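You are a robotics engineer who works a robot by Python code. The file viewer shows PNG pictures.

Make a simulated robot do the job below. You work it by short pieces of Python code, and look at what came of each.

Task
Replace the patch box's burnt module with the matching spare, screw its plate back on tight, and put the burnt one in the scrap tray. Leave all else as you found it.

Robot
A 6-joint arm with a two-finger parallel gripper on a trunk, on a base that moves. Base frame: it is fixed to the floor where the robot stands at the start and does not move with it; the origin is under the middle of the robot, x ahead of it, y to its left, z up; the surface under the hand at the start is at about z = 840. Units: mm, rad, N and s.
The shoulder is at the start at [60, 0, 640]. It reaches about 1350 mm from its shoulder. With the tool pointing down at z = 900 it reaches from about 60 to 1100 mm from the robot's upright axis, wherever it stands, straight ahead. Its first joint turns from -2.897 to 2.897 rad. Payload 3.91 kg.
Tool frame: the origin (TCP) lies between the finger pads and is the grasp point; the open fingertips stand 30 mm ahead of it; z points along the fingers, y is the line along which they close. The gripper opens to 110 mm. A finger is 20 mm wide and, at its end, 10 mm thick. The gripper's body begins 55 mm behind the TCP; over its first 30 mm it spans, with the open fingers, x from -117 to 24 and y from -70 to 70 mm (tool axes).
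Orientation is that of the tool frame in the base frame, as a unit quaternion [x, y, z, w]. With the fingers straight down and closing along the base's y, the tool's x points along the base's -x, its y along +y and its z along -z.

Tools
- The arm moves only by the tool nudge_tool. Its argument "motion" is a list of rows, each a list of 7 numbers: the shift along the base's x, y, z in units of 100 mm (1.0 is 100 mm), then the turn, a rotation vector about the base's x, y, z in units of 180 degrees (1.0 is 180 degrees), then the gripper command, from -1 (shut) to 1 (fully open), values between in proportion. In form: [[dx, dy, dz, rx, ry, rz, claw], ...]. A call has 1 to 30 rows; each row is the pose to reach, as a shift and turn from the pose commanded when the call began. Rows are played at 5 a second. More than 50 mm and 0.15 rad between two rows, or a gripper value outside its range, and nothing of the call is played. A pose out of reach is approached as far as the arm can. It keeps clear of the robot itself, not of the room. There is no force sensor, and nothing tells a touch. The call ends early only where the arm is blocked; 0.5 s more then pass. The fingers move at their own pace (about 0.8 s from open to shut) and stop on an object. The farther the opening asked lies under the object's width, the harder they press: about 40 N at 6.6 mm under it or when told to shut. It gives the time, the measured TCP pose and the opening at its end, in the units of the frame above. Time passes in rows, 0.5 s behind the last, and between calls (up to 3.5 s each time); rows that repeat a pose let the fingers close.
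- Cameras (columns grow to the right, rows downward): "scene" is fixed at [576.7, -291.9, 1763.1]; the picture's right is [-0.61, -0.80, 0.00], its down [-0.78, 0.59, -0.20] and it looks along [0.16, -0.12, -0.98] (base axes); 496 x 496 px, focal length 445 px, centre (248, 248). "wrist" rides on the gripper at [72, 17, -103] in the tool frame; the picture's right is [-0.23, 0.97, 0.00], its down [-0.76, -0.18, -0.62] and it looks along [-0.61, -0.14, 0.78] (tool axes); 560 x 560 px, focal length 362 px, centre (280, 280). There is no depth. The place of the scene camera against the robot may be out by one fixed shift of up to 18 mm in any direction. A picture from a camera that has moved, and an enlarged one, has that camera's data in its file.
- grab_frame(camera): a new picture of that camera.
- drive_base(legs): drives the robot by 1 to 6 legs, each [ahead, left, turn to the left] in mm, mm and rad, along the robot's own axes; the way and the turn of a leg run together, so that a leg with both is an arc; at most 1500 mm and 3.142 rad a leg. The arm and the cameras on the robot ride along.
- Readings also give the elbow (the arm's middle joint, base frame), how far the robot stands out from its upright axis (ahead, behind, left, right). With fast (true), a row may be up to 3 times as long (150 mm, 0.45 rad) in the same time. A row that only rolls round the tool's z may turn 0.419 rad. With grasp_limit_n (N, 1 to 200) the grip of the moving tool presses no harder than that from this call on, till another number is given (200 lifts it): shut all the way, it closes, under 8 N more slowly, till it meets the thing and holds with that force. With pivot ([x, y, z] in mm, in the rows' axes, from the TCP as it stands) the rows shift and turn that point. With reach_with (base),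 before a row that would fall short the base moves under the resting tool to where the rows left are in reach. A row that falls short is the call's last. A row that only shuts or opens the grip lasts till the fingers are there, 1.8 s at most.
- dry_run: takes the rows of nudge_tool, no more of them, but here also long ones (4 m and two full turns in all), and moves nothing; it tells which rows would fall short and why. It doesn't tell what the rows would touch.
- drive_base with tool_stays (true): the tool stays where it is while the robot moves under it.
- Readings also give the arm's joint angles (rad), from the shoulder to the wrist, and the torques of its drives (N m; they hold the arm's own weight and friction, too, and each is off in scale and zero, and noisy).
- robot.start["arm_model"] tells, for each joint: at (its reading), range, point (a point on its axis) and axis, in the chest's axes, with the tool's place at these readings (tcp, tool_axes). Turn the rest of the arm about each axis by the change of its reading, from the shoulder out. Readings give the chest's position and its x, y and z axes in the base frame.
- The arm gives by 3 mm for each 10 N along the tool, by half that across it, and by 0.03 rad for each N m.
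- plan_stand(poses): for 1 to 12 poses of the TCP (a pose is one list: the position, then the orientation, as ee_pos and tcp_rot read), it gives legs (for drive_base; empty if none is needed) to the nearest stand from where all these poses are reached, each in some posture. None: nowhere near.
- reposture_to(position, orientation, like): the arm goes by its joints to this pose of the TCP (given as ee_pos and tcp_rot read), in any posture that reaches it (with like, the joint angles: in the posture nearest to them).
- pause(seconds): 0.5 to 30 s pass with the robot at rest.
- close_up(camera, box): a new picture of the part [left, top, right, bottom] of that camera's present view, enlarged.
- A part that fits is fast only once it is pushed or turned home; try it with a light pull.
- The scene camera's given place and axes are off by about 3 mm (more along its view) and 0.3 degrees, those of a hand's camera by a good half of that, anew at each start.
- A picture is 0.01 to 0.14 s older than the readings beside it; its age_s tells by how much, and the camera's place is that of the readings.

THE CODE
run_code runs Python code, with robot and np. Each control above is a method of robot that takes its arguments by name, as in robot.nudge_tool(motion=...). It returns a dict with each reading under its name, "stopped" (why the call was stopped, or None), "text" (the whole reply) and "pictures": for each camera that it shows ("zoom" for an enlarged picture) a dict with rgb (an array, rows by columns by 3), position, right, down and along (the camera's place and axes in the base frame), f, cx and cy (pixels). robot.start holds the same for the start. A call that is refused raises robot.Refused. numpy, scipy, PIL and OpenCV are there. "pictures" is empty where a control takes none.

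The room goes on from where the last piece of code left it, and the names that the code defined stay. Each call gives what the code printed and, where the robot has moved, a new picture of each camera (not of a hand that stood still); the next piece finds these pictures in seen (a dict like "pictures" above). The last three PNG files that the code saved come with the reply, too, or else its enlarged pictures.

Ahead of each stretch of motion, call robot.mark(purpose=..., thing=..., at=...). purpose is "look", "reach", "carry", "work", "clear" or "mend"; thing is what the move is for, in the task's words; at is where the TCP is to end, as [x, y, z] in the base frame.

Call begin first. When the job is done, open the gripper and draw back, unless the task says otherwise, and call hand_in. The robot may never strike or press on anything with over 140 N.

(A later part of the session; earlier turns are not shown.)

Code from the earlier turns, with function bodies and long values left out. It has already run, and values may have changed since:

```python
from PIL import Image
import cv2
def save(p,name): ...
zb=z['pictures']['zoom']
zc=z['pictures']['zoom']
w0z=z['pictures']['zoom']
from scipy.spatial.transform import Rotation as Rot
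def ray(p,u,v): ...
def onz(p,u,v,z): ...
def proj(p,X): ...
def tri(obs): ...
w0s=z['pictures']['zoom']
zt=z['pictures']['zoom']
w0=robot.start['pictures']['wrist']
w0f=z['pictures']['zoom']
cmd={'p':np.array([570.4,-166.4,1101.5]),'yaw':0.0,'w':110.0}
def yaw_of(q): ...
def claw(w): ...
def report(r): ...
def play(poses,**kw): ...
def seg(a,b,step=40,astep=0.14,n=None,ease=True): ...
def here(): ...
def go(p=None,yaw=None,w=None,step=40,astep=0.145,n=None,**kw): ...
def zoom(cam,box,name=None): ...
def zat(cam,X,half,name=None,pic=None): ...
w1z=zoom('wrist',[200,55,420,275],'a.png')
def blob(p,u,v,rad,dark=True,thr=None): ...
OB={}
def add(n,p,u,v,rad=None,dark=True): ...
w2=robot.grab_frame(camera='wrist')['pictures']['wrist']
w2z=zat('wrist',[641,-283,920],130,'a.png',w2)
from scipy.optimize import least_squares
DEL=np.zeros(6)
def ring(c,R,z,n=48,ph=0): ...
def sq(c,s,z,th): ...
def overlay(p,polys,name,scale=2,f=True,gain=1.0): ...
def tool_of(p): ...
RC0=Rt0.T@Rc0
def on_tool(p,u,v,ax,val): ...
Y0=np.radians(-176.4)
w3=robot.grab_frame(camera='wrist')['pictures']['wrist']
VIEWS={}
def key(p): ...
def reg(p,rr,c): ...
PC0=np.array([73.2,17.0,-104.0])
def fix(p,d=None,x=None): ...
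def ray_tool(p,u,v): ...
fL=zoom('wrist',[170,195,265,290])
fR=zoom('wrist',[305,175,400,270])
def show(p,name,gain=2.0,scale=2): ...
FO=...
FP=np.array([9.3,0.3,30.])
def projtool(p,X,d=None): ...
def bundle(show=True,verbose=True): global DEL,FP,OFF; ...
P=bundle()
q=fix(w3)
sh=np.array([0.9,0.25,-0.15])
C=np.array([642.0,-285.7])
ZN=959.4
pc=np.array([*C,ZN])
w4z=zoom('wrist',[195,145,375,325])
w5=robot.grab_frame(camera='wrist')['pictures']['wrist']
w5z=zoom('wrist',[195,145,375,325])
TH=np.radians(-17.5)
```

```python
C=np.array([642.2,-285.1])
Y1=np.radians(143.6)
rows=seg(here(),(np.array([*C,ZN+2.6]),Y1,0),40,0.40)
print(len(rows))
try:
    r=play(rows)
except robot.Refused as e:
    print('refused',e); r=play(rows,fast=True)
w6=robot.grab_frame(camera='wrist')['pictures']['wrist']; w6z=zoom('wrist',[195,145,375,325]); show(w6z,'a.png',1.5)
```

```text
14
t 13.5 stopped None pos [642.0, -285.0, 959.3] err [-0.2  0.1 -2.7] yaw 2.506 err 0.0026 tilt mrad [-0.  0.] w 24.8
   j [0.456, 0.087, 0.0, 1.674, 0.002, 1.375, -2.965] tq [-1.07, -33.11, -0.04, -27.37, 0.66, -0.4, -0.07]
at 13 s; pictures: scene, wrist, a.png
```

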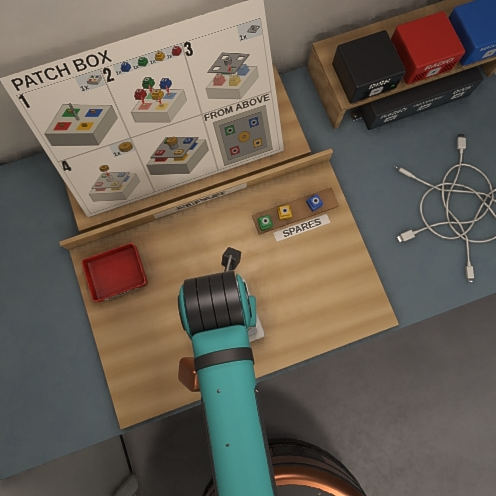

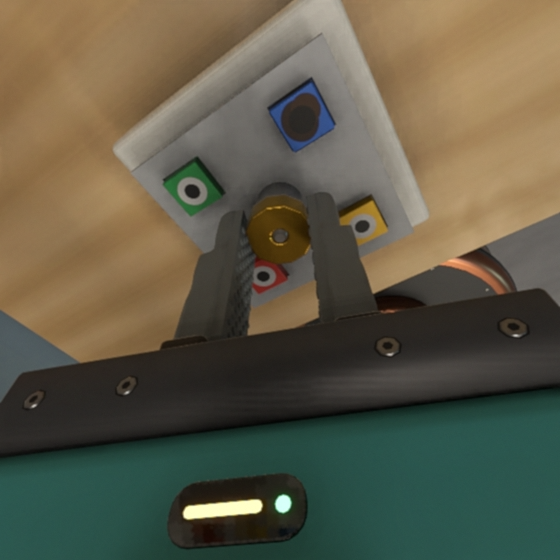

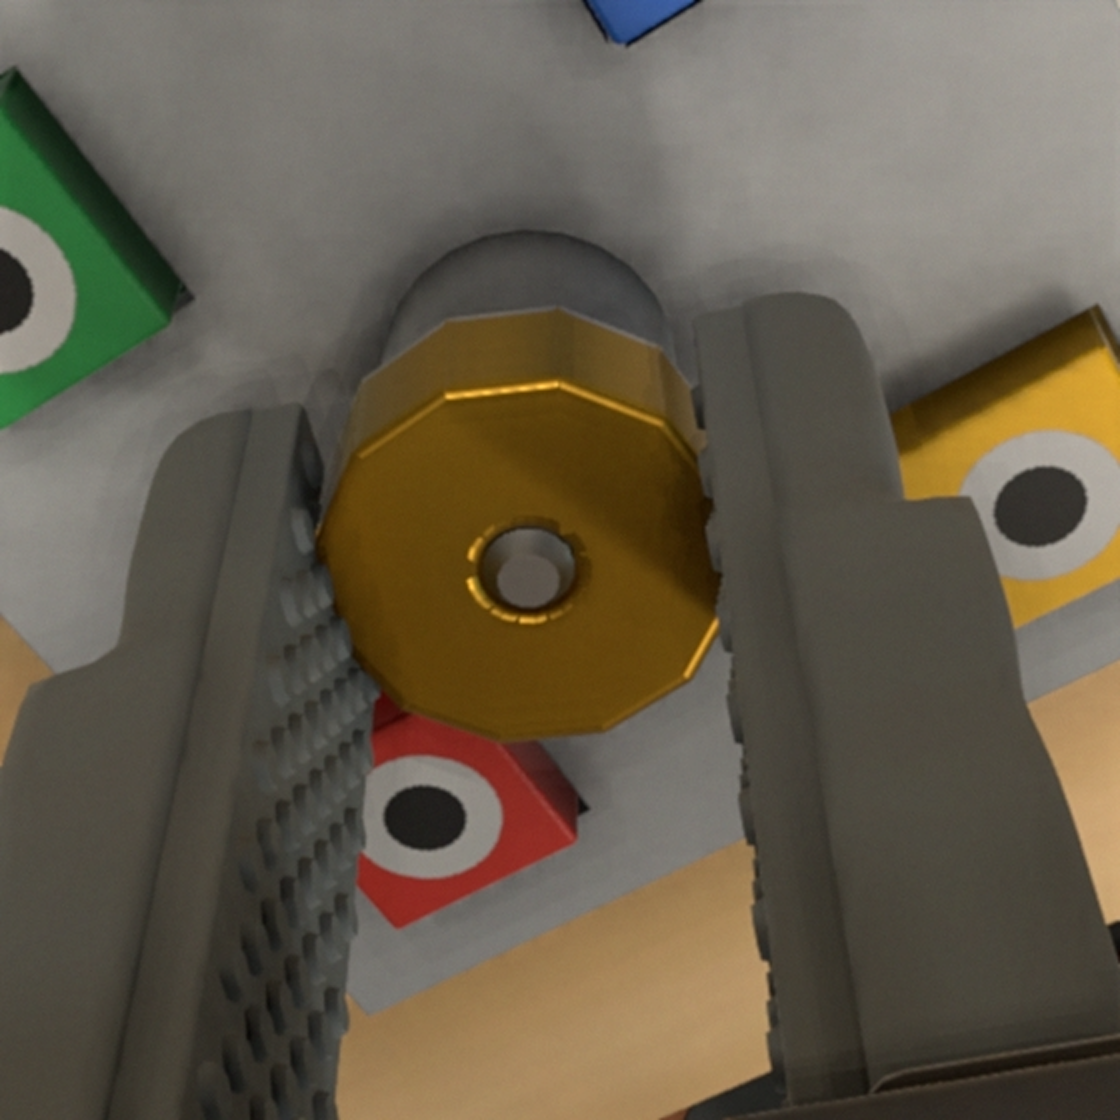

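```python
def nutfit(p,pts):
    pts=np.array(pts)/2
    X=np.array([on_tool(p,u,v,2,20.5) for u,v in pts])[:,:2]
    s=least_squares(lambda x:np.linalg.norm(X-x[:2],axis=1)-x[2],[0,0,13.8]).x
    d=X-s[:2]; print('centre',s,'ang',np.degrees(np.arctan2(d[:,1],d[:,0]))%30); return s
for p,pts,st in [(w4z,[(541,392),(428,415),(349,485),(321,565),(426,729),(527,754),(625,737),(648,423)],(534,601)),
              (w5z,[(440,390),(558,379),(666,422),(356,452),(690,680),(606,730),(502,741),(404,706)],(527,587)),
              (w6z,[(444,392),(559,380),(668,425),(355,454),(689,678),(604,730),(500,741),(404,708)],(528,581))]:
    s=nutfit(p,pts); o,d=ray_tool(p,st[0]/2,st[1]/2); t=((s[:2]-o[:2])@d[:2])/(d[:2]@d[:2]); print('   stud tip above nut top',20.5-(o+t*d)[2])
```

```text
centre [-2.006 -0.182 13.872] ang [15.491 15.395 15.489 19.248 15.411 14.863 15.955 14.914]
   stud tip above nut top 2.117601986111339
centre [-0.912 -0.194 13.902] ang [20.458 20.966 22.015 21.838 21.717 20.72  20.915 21.514]
   stud tip above nut top 2.111244666957276
centre [-0.954 -0.295 13.846] ang [21.605 21.584 23.108 21.628 20.954 20.816 21.16  20.982]
   stud tip above nut top 1.2730970039406913
at 13 s; pictures: none, as the robot has not moved
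```

```python
def cycle(z_grip,z_end,back_deg=330,ystart=None,sign=1,wopen=35,fwd_deg=None,**kw):
    p0,y0,_=here(); yb=y0-sign*np.radians(back_deg); ye=yb+sign*np.radians(fwd_deg or back_deg)
    a=(p0,y0,wopen); b=(np.array([*C,z_grip]),yb,wopen); c=(b[0],yb,0); d=(np.array([*C,z_end]),ye,0)
    rows=[a]+seg(a,b,40,0.418,ease=False)+[c]+seg(c,d,40,0.418,ease=False)
    return play(rows,**kw)
def look(name='a.png'):
    g=zoom('wrist',[195,145,375,325]); show(g,name,1.5); return g
r=cycle(ZN+0.8,ZN+0.8+0.95+1.0,335)
w7z=look()
```

```text
t 20.8 stopped None pos [642.0, -285.5, 961.5] err [-0.2  -0.4  -0.65] yaw 2.506 err 0.0026 tilt mrad [-0.622 -1.901] w 26.6
   j [0.457, 0.087, 0.0, 1.672, 0.003, 1.379, -2.967] tq [0.29, -31.55, -0.38, -22.11, 0.34, 0.84, -0.12]
at 21 s; pictures: scene, wrist, a.png
```

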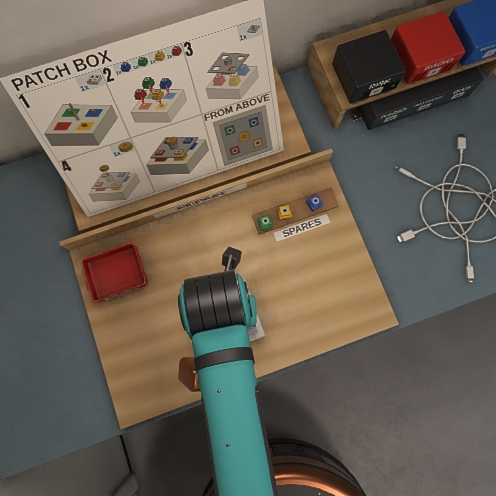

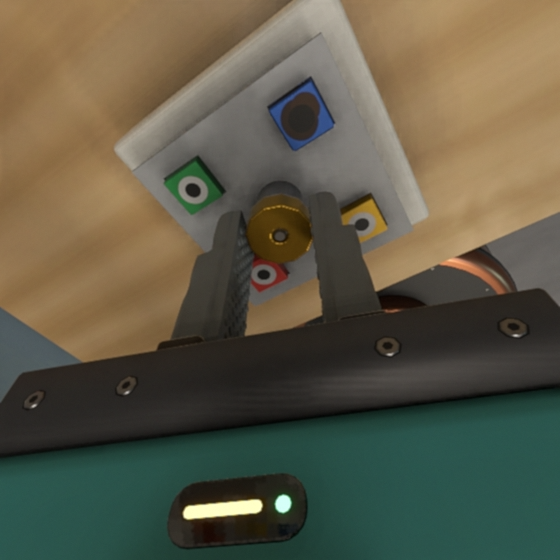

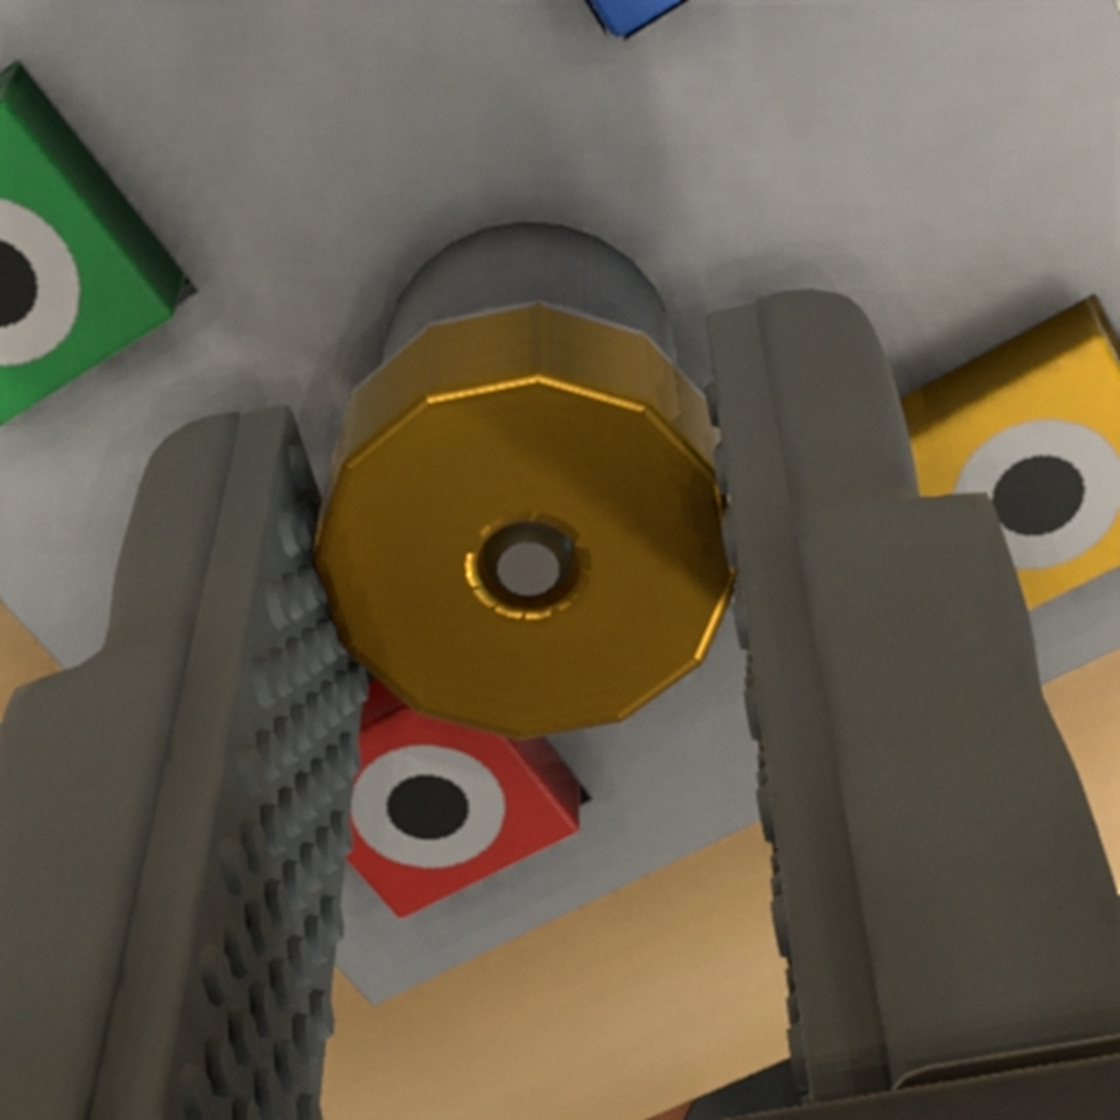

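```python
turns=(320+335)/360
def rise(): return turns*1.0
r=cycle(ZN+rise(),ZN+rise()+0.92+1.5,330); turns+=330/360
w8z=look(); print(turns)
```

```text
t 28.6 stopped None pos [642.8, -286.1, 962.0] err [ 0.6   -1.    -1.639] yaw 2.506 err 0.0051 tilt mrad [-3.802  1.239] w 25.2
   j [0.457, 0.086, 0.0, 1.67, 0.002, 1.377, -2.971] tq [-1.6, -32.78, -0.36, -24.46, 1.12, 0.67, -0.1]
2.736111111111111
at 29 s; pictures: scene, wrist, a.png
```

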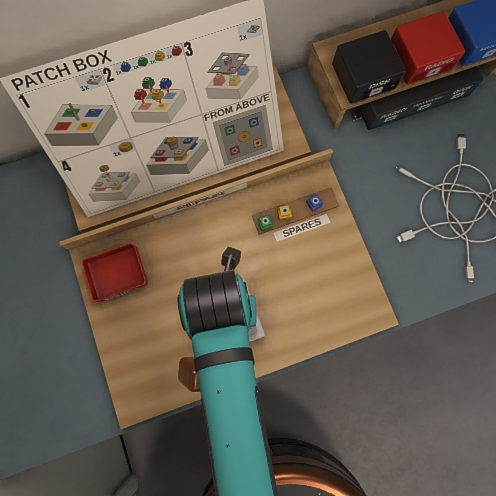

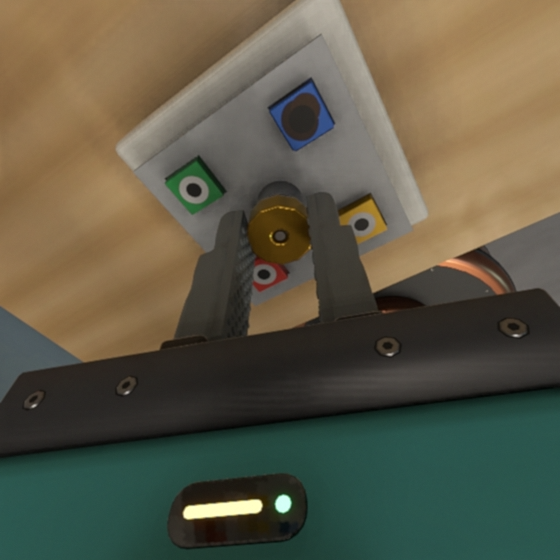

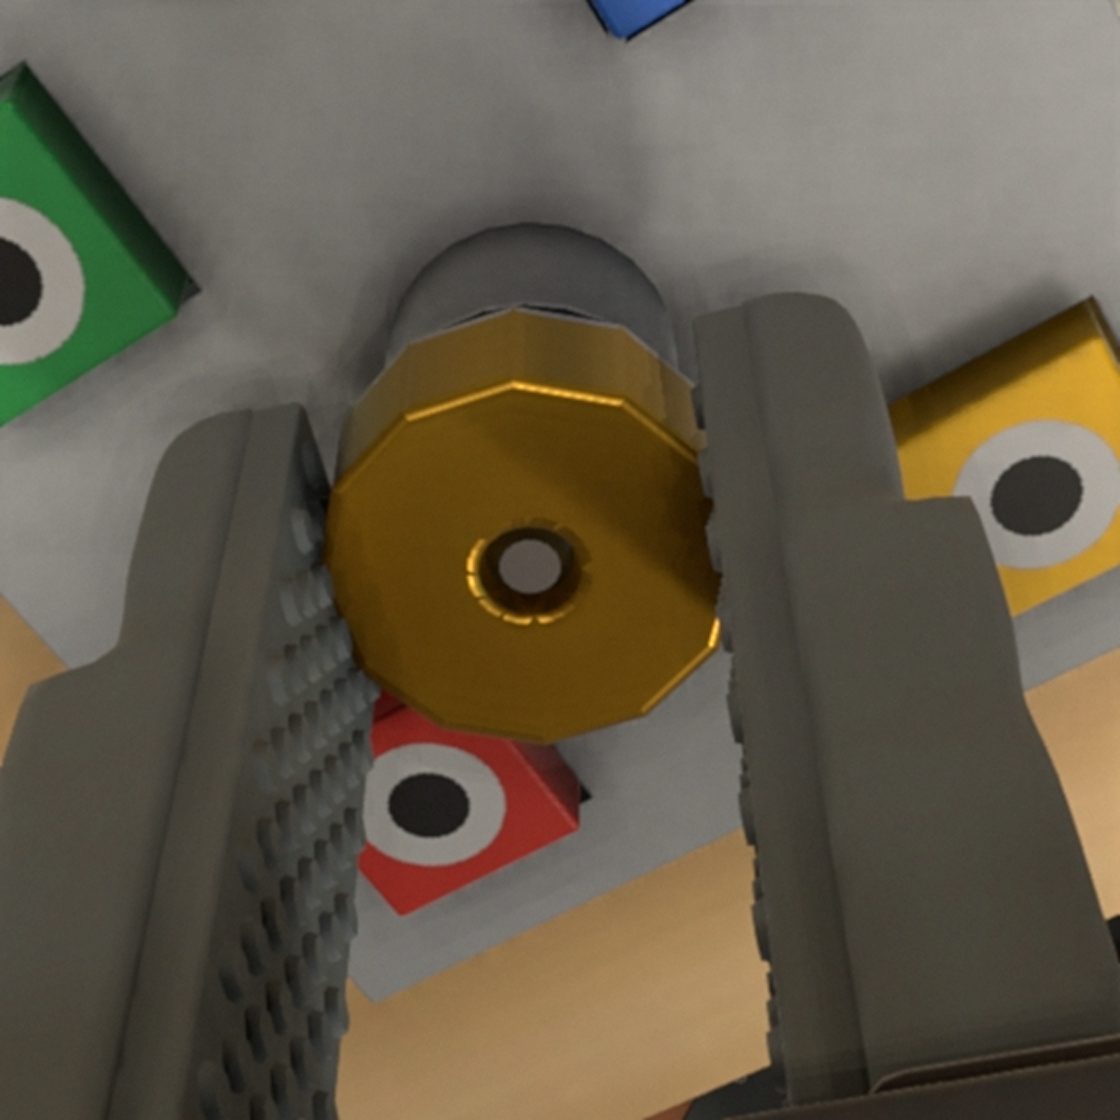

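```python
def stroke(deg=330):
    global turns
    r=cycle(ZN+rise(),ZN+rise()+deg/360+1.6,deg); turns+=deg/360
    g=zoom('wrist',[215,165,345,295],'a.png'); print('turns',turns); return r,g
r,g=stroke(324)
```

```text
t 36.1 stopped None pos [642.2, -284.7, 963.0] err [ 0.     0.4   -1.636] yaw 2.506 err 0.0007 tilt mrad [ 3.801 -1.248] w 25.2
   j [0.456, 0.087, 0.0, 1.669, 0.0, 1.386, -2.964] tq [-0.35, -32.08, -0.32, -25.72, 0.55, -0.39, -0.16]
turns 3.636111111111111
at 36 s; pictures: scene, wrist, a.png
```

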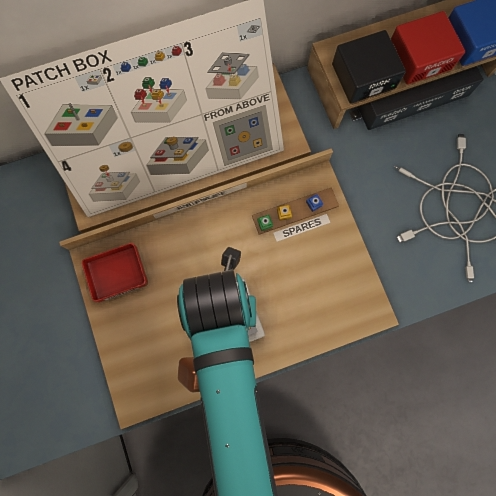

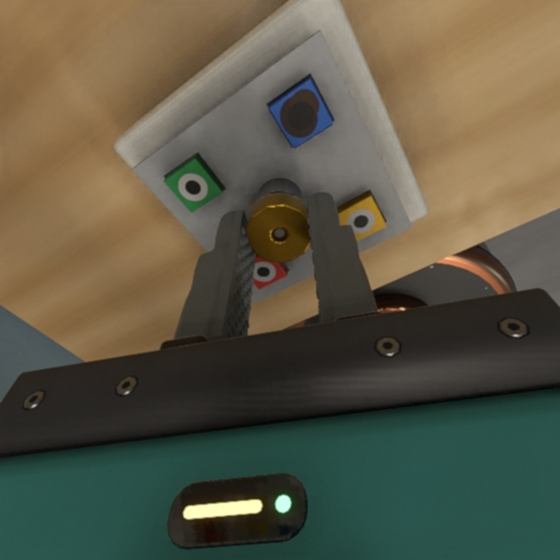

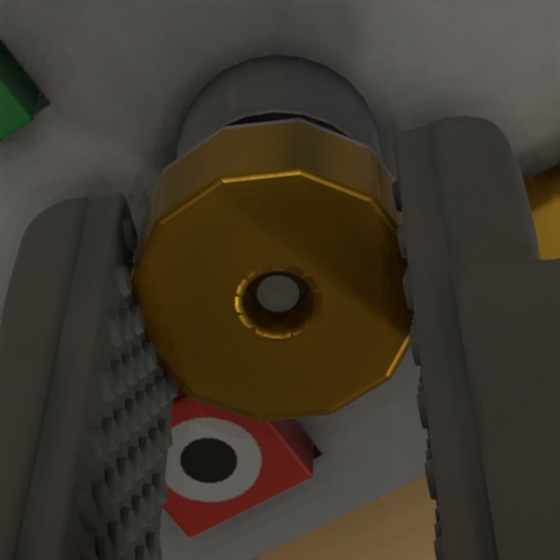

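```python
r,g=stroke(330)
```

```text
t 43.9 stopped None pos [642.7, -285.8, 965.1] err [ 0.5   -0.7   -0.453] yaw 2.506 err 0.0051 tilt mrad [ 5.703 -1.859] w 26.7
   j [0.457, 0.089, 0.0, 1.66, 0.0, 1.393, -2.967] tq [1.43, -30.01, -0.25, -22.5, 0.29, 0.24, -0.12]
turns 4.552777777777778
at 44 s; pictures: scene, wrist, a.png
```

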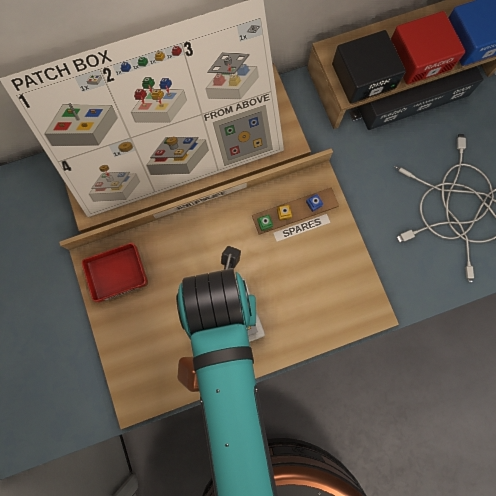

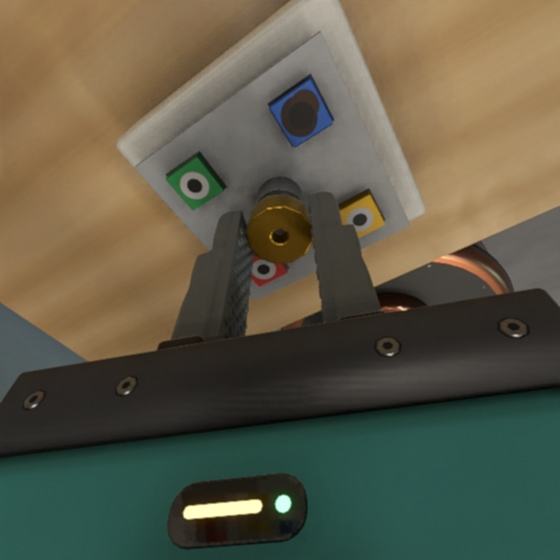

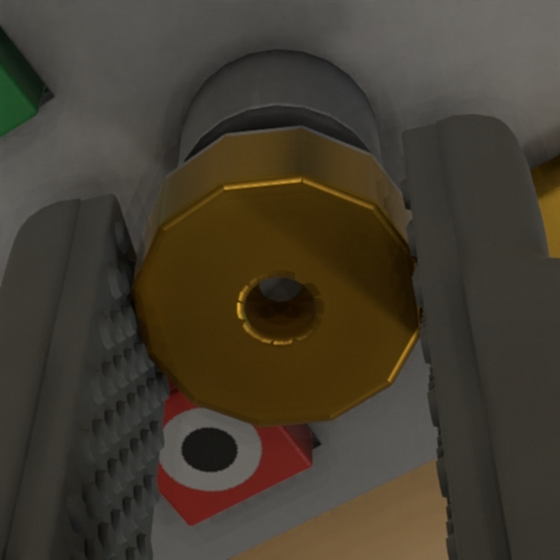

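```python
w9=robot.grab_frame(camera='wrist')['pictures']['wrist']; NUTFREE=zoom('wrist',[215,165,345,295]); Z_free=cmd['p'][2]
im=cv2.resize(w2['rgb'][100:260,480:560],None,fx=6,fy=6,interpolation=cv2.INTER_CUBIC); Image.fromarray(im).save('a.png')
im=cv2.resize(w0['rgb'][50:130,430:510],None,fx=8,fy=8,interpolation=cv2.INTER_CUBIC); Image.fromarray(im).save('b.png')
sc=zoom('scene',[50,140,410,440],'c.png')
print({k:v for k,v in sc.items() if k!='rgb'},sc['rgb'].shape)
```

```text
{'position': array([ 576.7, -291.9, 1763.1]), 'right': array([-0.606, -0.795,  0.   ]), 'down': array([-0.779,  0.594, -0.203]), 'along': array([ 0.162, -0.123, -0.979]), 'f': 612.7, 'cx': 272.8, 'cy': 190.1, 'age_s': 0.111} (496, 496, 3)
at 44 s; pictures: a.png, b.png, c.png
```

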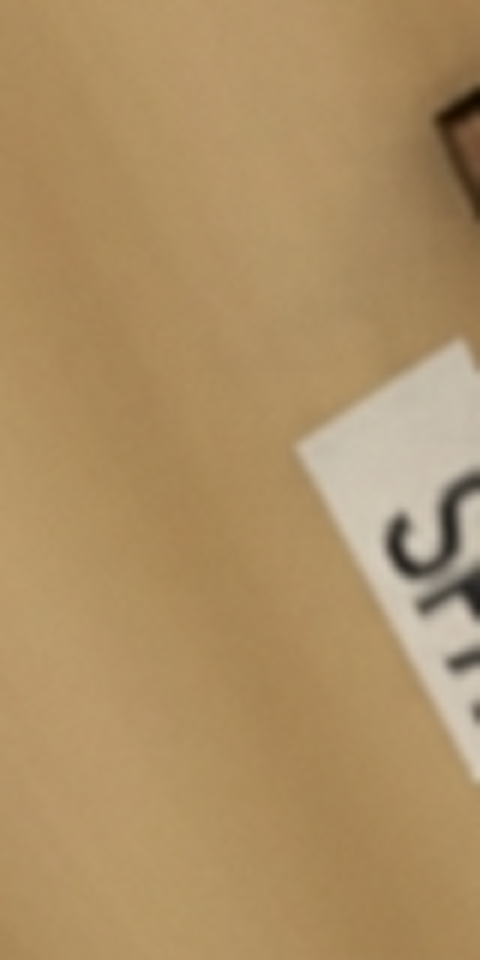

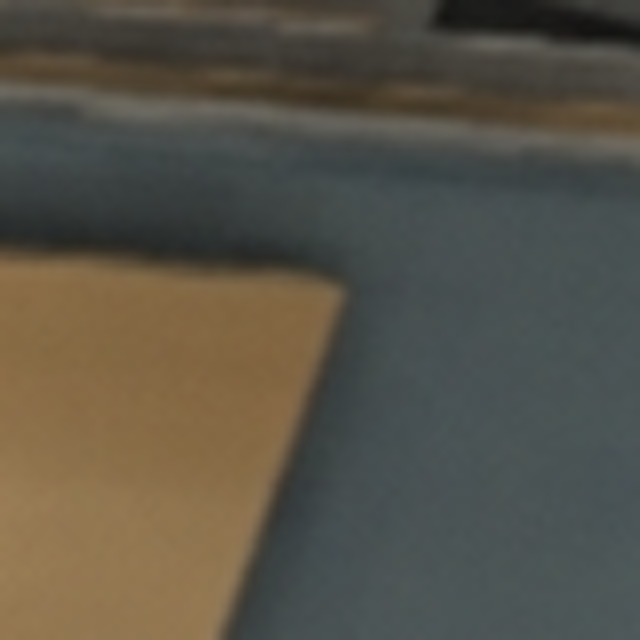

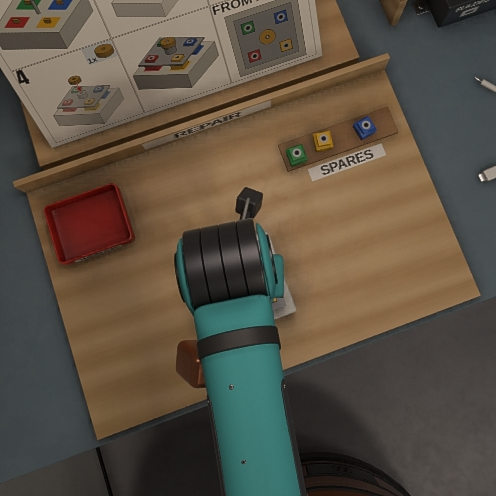

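```python
L1=tri([(fix(w0s),378,105),(fix(w2),480+295/6,100+445/6)]); L2=tri([(fix(w0s),400,167),(fix(w2),480+463/6,100+338/6)]); print(L1,L2)
ZB=(L1[0][2]+L2[0][2])/2
bc=onz(fix(w0),430+347/8,50+284/8,ZB)
SO=[(zb,*blob(zb,152,193,14),P['g']),(zb,*blob(zb,200,336,14),P['r']),(zb,*blob(zb,342,284,14),P['y']),(zb,244,235.5,P['stud']),(zb,168,404,P['pr']),(zb,408,319,P['py']),(zb,89,160,P['pg']),
    (zc,158,379,L1[0]),(zc,141,337,L2[0]),(sc,97,440,bc)]
SD=np.zeros(6)
def sfix(p,d=None):
    d=SD if d is None else d
    q=dict(p); q['position']=np.array(p['position'])+d[:3]; R2=Rot.from_rotvec(d[3:]).as_matrix()@np.stack([p['right'],p['down'],p['along']],1)
    q['right'],q['down'],q['along']=R2.T; return q
def sres(d): return np.concatenate([d[:3]/10,d[3:]/0.005]+[(proj(sfix(p,d),X)-[u,v])*850/p['f']/(1.5 if p is sc else 0.4) for p,u,v,X in SO])
s=least_squares(sres,np.zeros(6),x_scale=[1,1,1,.001,.001,.001]); SD=s.x; print(SD,s.fun)
print('board',bc,onz(sfix(sc),481,295,ZB),onz(sfix(sc),383,75,ZB),onz(sfix(sc),22,193,ZB))
print('tray rim',[onz(sfix(zt),u,v,ZB+30) for u,v in [(86,175),(338,90),(400,290),(140,378)]])
print('rack',[onz(sfix(zc),u,v,ZB+5) for u,v in [(35,249),(430,111),(466,202),(70,343)]])
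print('yellow spare',tri([(sfix(zc),*blob(zc,198,226,14)),(fix(w0s),*blob(w0s,237,328,22))]))
overlay(w0z,[sq(C,118,ZB,TH),sq(C,118,889,TH)],'a.png');
```

```text
(array([ 704.029, -463.752,  848.675]), [0.03, 0.03]) (array([ 723.436, -470.592,  847.923]), [0.18, 0.18])
[ 7.323  0.495 -6.363 -0.002  0.005  0.001] [ 0.732  0.05  -0.636 -0.44   0.937  0.204  0.338 -0.496 -0.249 -0.936 -0.655 -0.186 -0.463 -0.616  0.775  0.668  0.674 -1.649 -1.499  2.854 -0.021
  1.674  1.324 -1.004 -0.415 -0.77 ]
board [596.339   3.007 848.299] [ 420.832 -555.556  848.299] [ 772.374 -658.083  848.299] [ 955.378 -103.535  848.299]
tray rim [array([ 905.779, -124.562,  878.299]), array([ 873.391, -225.261,  878.299]), array([ 790.784, -198.839,  878.299]), array([824.192, -97.001, 878.299])]
rack [array([ 780.19 , -456.546,  853.299]), array([ 726.334, -629.417,  853.299]), array([ 685.504, -615.739,  853.299]), array([ 738.693, -443.391,  853.299])]
yellow spare (array([ 741.478, -511.889,  878.474]), [0.34, 0.34])
at 44 s; pictures: a.png
```

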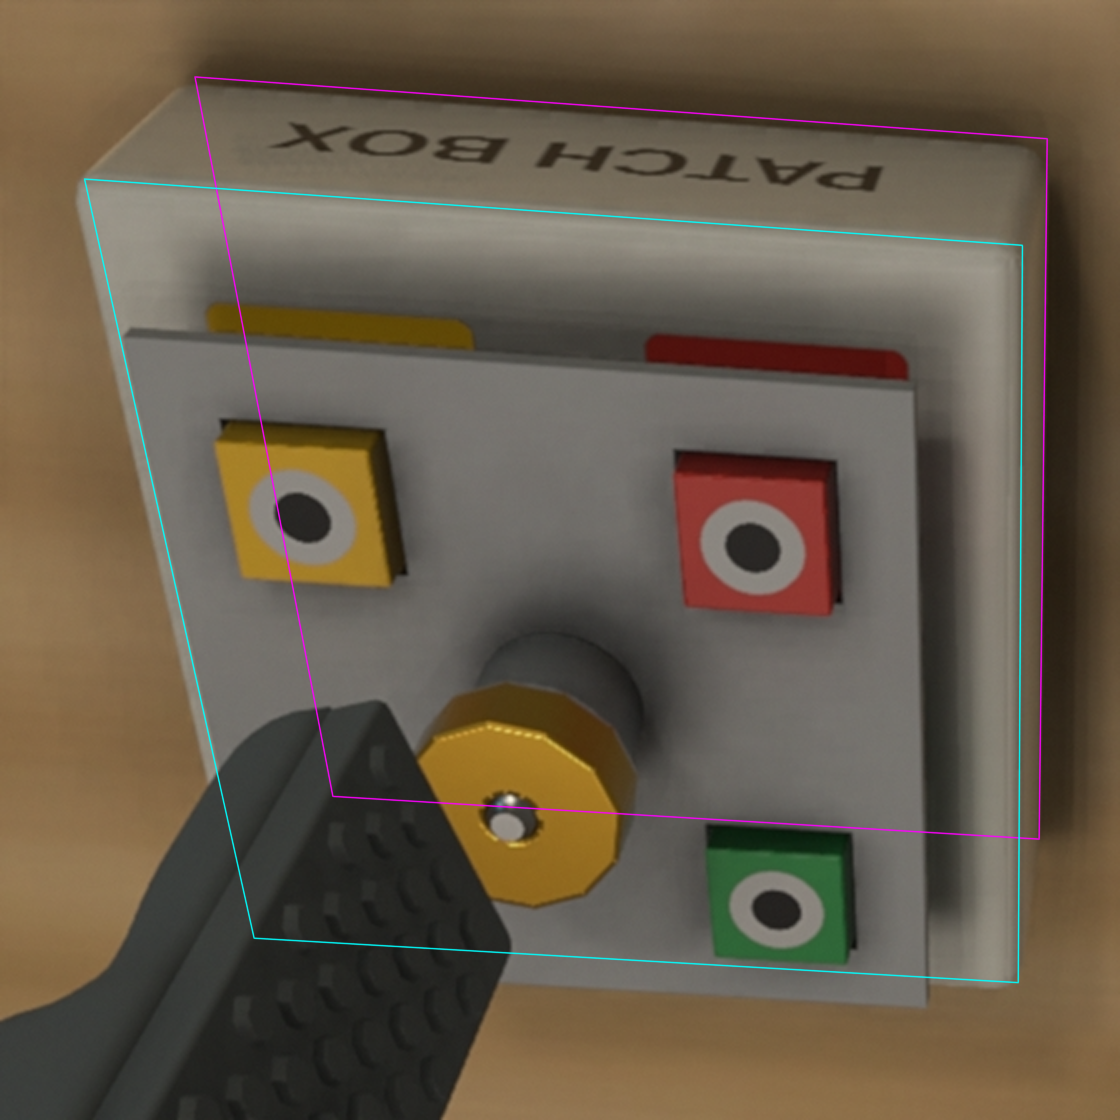

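```python
U=np.array([np.cos(TH),np.sin(TH)]); Vv=np.array([-np.sin(TH),np.cos(TH)])
NS=C+118*Vv; print(NS)
def P3(xy,z): return np.array([xy[0],xy[1],z],float)
robot.mark(purpose='carry',thing="patch box's thumb nut",at=[float(NS[0]),float(NS[1]),880.0])
y=cmd['yaw']
wp=[P3(C,970),P3(C,978),P3(C+8*Vv,986),P3(C+35*Vv,988),P3(C+70*Vv,980),P3(C+100*Vv,960),P3(C+115*Vv,932),P3(NS,905),P3(NS,890),P3(NS,883),P3(NS,880)]
r=play([(p,y,0) for p in wp])
g=look('a.png')
```

```text
[ 677.683 -172.561]
t 46.4 stopped None pos [678.2, -173.0, 883.8] err [ 0.517 -0.439  3.8  ] yaw 2.506 err -0.0013 tilt mrad [-4.424 -0.648] w 26.7
   j [0.274, 0.099, 0.0, 1.799, 0.003, 1.237, -2.78] tq [0.41, -23.64, -0.12, -15.39, 0.22, 0.3, -0.01]
at 46 s; pictures: scene, wrist, a.png
```

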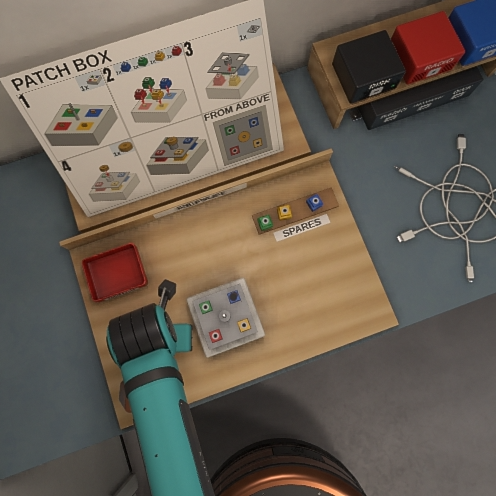

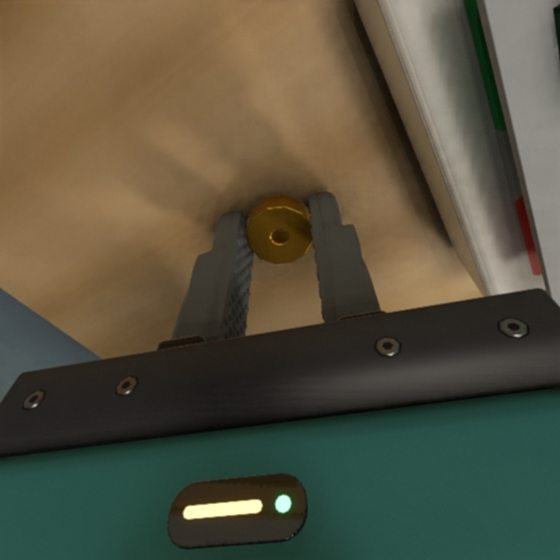

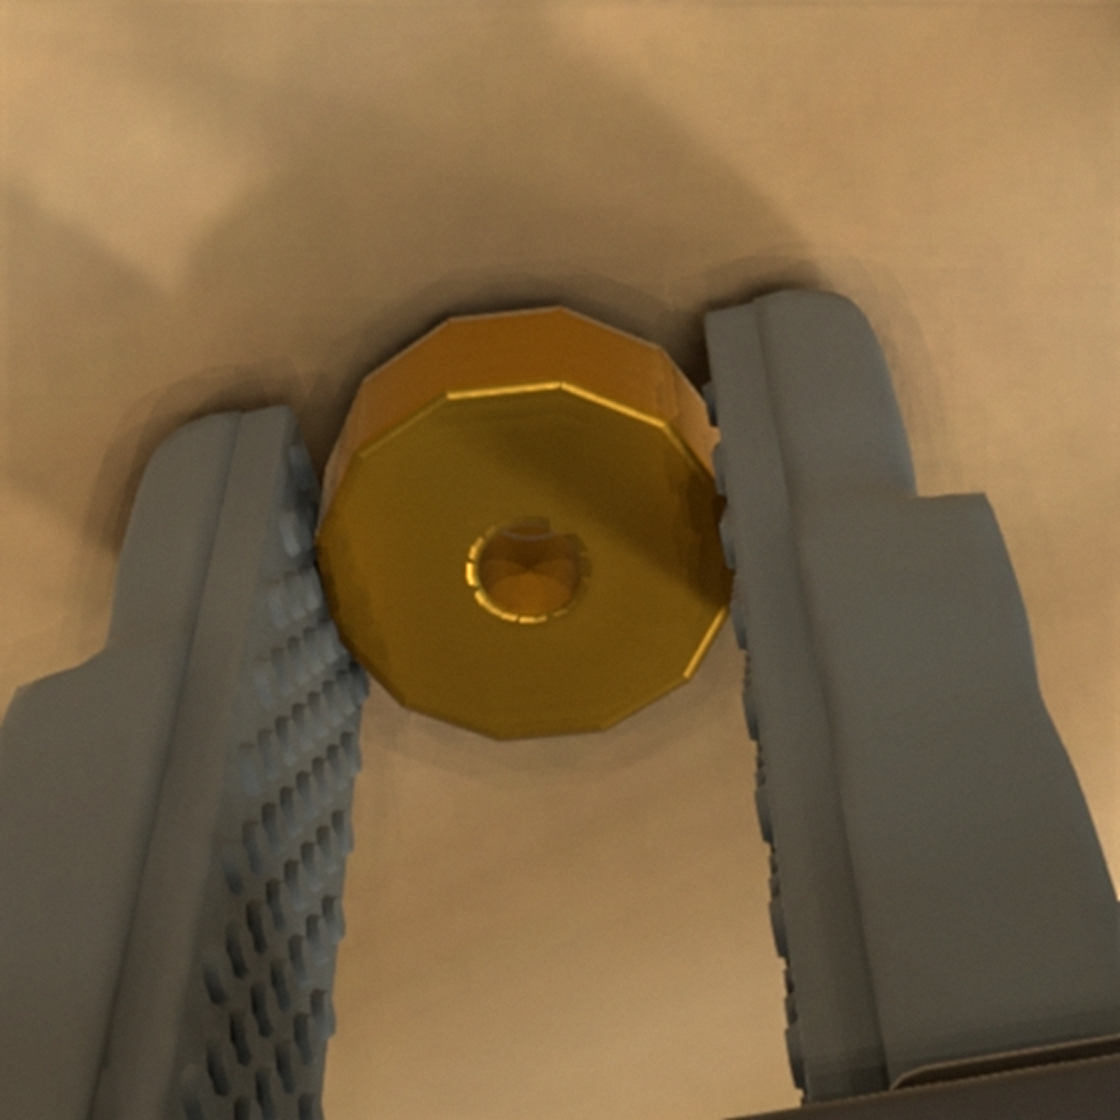

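```python
NUT_REST=dict(p=P3(NS,883.6),yaw=cmd['yaw']); NUTpic=g
ZB=853.0
y=cmd['yaw']; YP=TH+np.pi/2
robot.mark(purpose='clear',thing="patch box's thumb nut",at=[float(NS[0]),float(NS[1]),920.0])
r=play([(P3(NS,883.4),y,0),(P3(NS,883.4),y,40),(P3(NS,895),y,40),(P3(NS,920),y,40)])
robot.mark(purpose='reach',thing="patch box's plate",at=[float(C[0]),float(C[1]),943.0])
wp=[P3(C+116*Vv,940),P3(C+110*Vv,960),P3(C+98*Vv,976),P3(C+80*Vv,987),P3(C+60*Vv,992),P3(C+40*Vv,992),P3(C+22*Vv,990),P3(C+8*Vv,985),P3(C,978)]
r=play([(p,y+(YP-y)*(i+1)/len(wp),40) for i,p in enumerate(wp)])
wa=robot.grab_frame(camera='wrist')['pictures']['wrist']; waz=zoom('wrist',[150,30,450,330],'a.png'); ra=r; ca=(cmd['p'].copy(),cmd['yaw'])
wah=zat('wrist',P3(C,928),50,None,wa); show(wah,'b.png',1.5)
```

```text
t 47.9 stopped None pos [677.7, -171.1, 920.9] err [0.017 1.461 0.9  ] yaw 2.506 err 0.0007 tilt mrad [-1.248 -3.801] w 39.4
   j [0.272, 0.087, 0.0, 1.747, 0.003, 1.306, -2.78] tq [0.42, -28.99, -0.3, -22.05, 0.16, 0.16, -0.03]
t 50.2 stopped None pos [642.7, -285.9, 978.5] err [ 0.5 -0.8  0.5] yaw 1.265 err -0.0028 tilt mrad [1.615 1.181] w 39.4
   j [0.457, 0.087, 0.0, 1.641, -0.002, 1.412, -1.719] tq [0.71, -30.01, -0.1, -21.84, 0.23, 0.0, -0.1]
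at 50 s; pictures: scene, wrist, a.png, b.png
```

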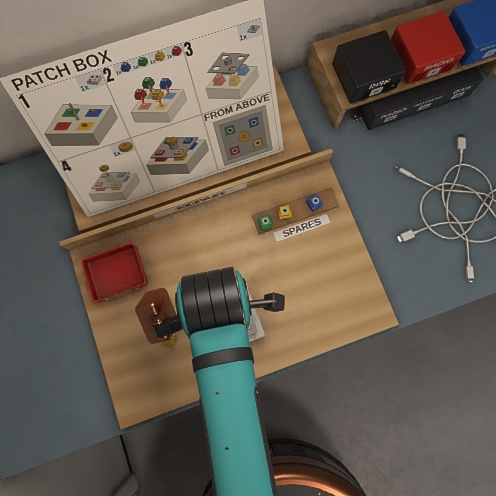

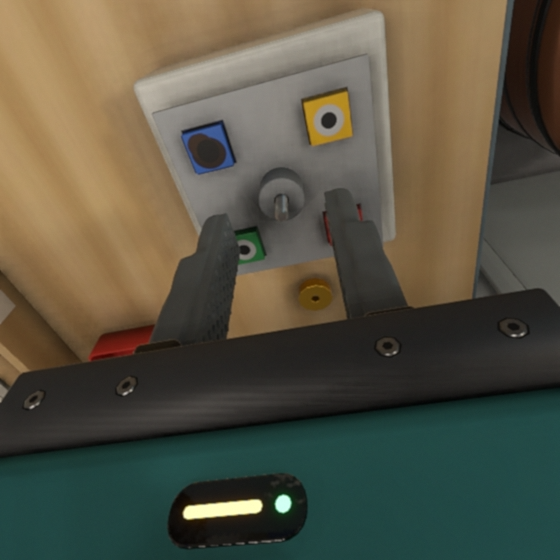

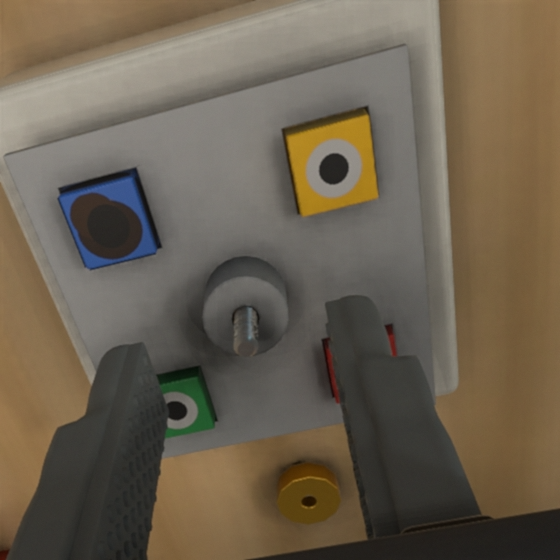

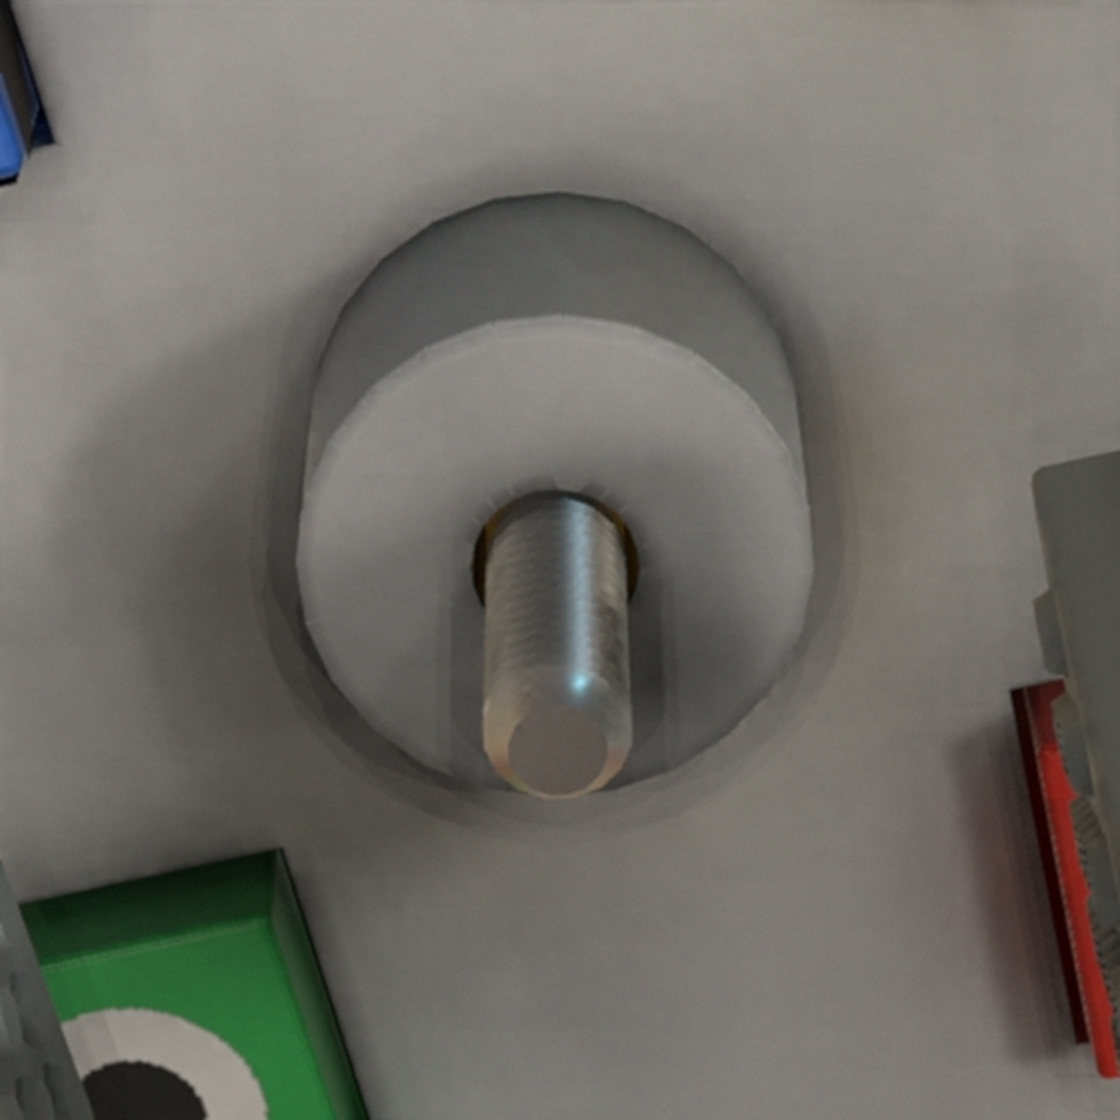

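```python
reg(wa,ra,ca)
print(add('y',waz,333,168,22),add('g',waz,176,410,14)); add('stud',wah,279,375.5); add('pb',waz,5,156); add('py',waz,407,46)
P=bundle()
q=fix(wah); S=P['stud']
def zaxis(q,u,v,c):
    o,d=ray(q,u,v); t=((np.array(c[:2])-o[:2])@d[:2])/(d[:2]@d[:2]); return o+t*d
print('hub top',zaxis(q,277.5,278.5,S), 'stud in tool',q['Rt'].T@(S-q['t']))
overlay(wah,[ring(S,11,910.7),ring(S,11,zaxis(q,277.5,277,S)[2]),ring(S,3,938.5),ring(S,2,S[2])],'a.png',gain=1.5);
```

```text
(np.float64(333.8776223776224), np.float64(168.84405594405595)) (np.float64(172.9228187919463), np.float64(411.0413870246085))
DEL [ 0.312  0.461 -3.025] [ 5.074 -1.642  2.483] OFF [ 0.298 -0.2   -0.069] FP [ 9.456  0.857 30.206] rms 0.6746981395067301
 view [ 569.879 -166.977 1101.674] -cmd [ 1.279 -0.527 -0.176] tilt [-0.354 -0.423]
 view [ 620.134 -250.355 1050.538] -cmd [-0.066 -0.305  0.188] tilt [-3.203  3.386]
 view [ 639.051 -280.219 1012.21 ] -cmd [-0.149 -0.169 -0.14 ] tilt [0.058 0.306]
 view [ 643.682 -283.416  958.821] -cmd [0.082 0.734 0.171] tilt [1.94  0.524]
 view [ 642.617 -285.881  977.594] -cmd [ 0.417 -0.781 -0.406] tilt [-1.824 -1.315]
g [ 677.407 -267.216  917.043] [0.04, 0.07, 0.14, 0.04, 0.25]
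r [ 623.933 -250.364  916.965] [0.09, 0.1, 0.06]
y [ 607.046 -303.793  916.864] [0.11, 0.08, 0.12, 0.07, 0.1]
stud [ 642.121 -285.365  941.544] [0.05, 0.13, 0.3, 0.16, 0.19]
pr [ 610.791 -225.557  910.883] [0.31, 0.27, 0.09]
py [ 582.04  -316.615  910.984] [0.09, 0.6, 0.52, 0.16]
pg [ 702.192 -253.998  910.793] [0.12, 0.1, 0.17]
pb [ 673.429 -345.257  911.558] [0.62, 0.49, 0.26, 0.28]
hub top [ 642.021 -285.307  924.579] stud in tool [-0.406  0.584 36.047]
at 50 s; pictures: a.png
```

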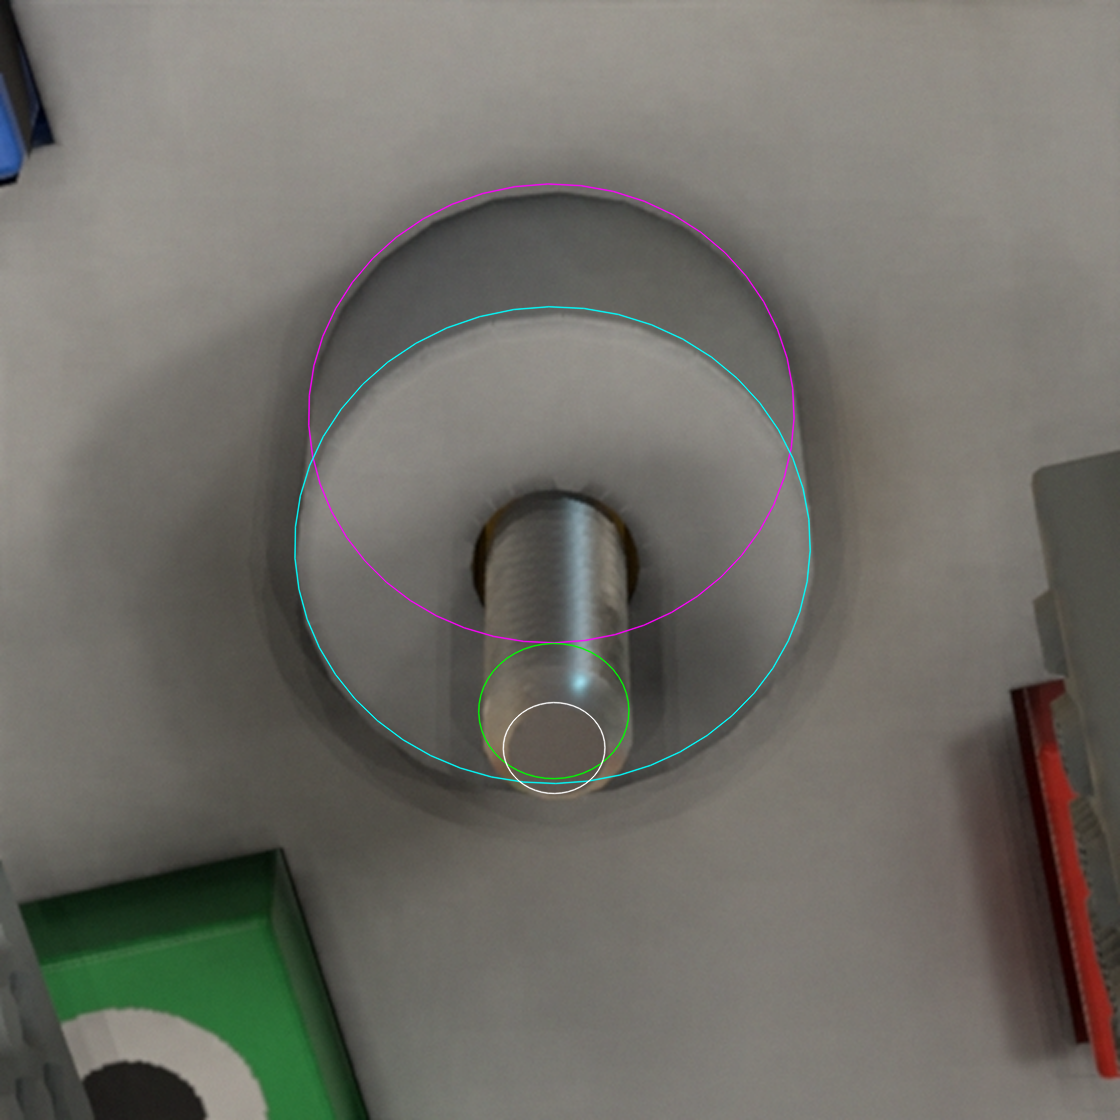

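```python
wan=zoom('wrist',[280,260,350,330])
overlay(wan,[ring(NS,13.8,863.1),ring(NS,13.8,853.1),ring(NS,13.8,849)],'a.png',gain=1.3);
wl=zoom('wrist',[0,260,170,430],'b.png')
```

```text
at 50 s; pictures: a.png, b.png
```

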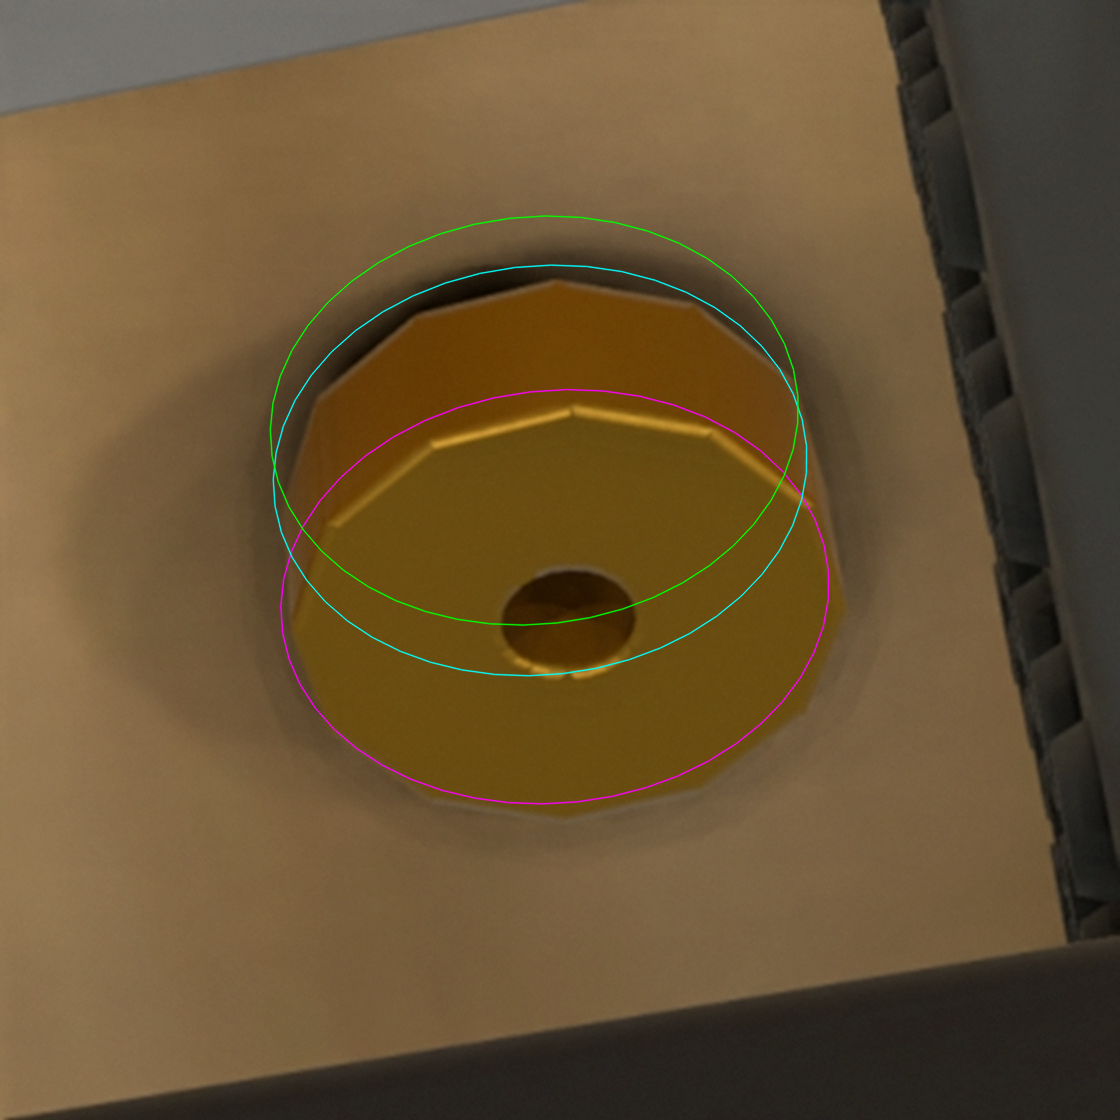

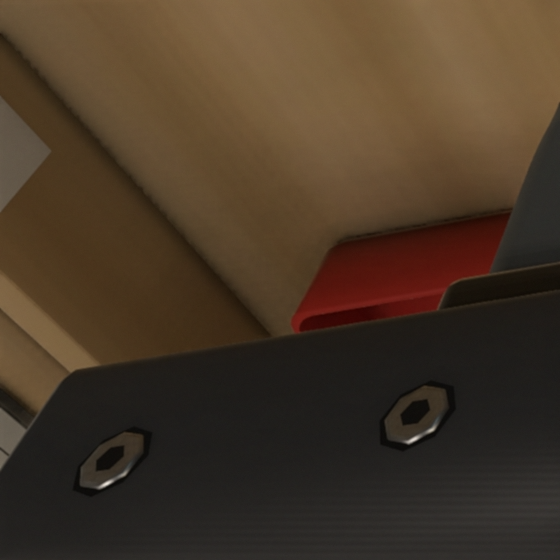

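```python
C=np.array([642.1,-285.3]); ZH=943.4
r=play([(P3(C,968),YP,38),(P3(C,956),YP,36),(P3(C,947),YP,34),(P3(C,ZH),YP,32),(P3(C,ZH),YP,0)])
wb=robot.grab_frame(camera='wrist')['pictures']['wrist']; wbz=zoom('wrist',[100,10,460,370],'a.png'); rb=r; cb=(cmd['p'].copy(),cmd['yaw'])
wbh=zoom('wrist',[215,165,345,295],'b.png')
```

```text
t 52.0 stopped None pos [642.3, -285.1, 943.6] err [0.2 0.2 0.2] yaw 1.265 err -0.0028 tilt mrad [ 2.796 -0.434] w 20.7
   j [0.456, 0.093, 0.0, 1.698, -0.002, 1.351, -1.719] tq [1.39, -30.45, -0.12, -22.12, 0.39, 0.13, -0.13]
at 52 s; pictures: scene, wrist, a.png, b.png
```

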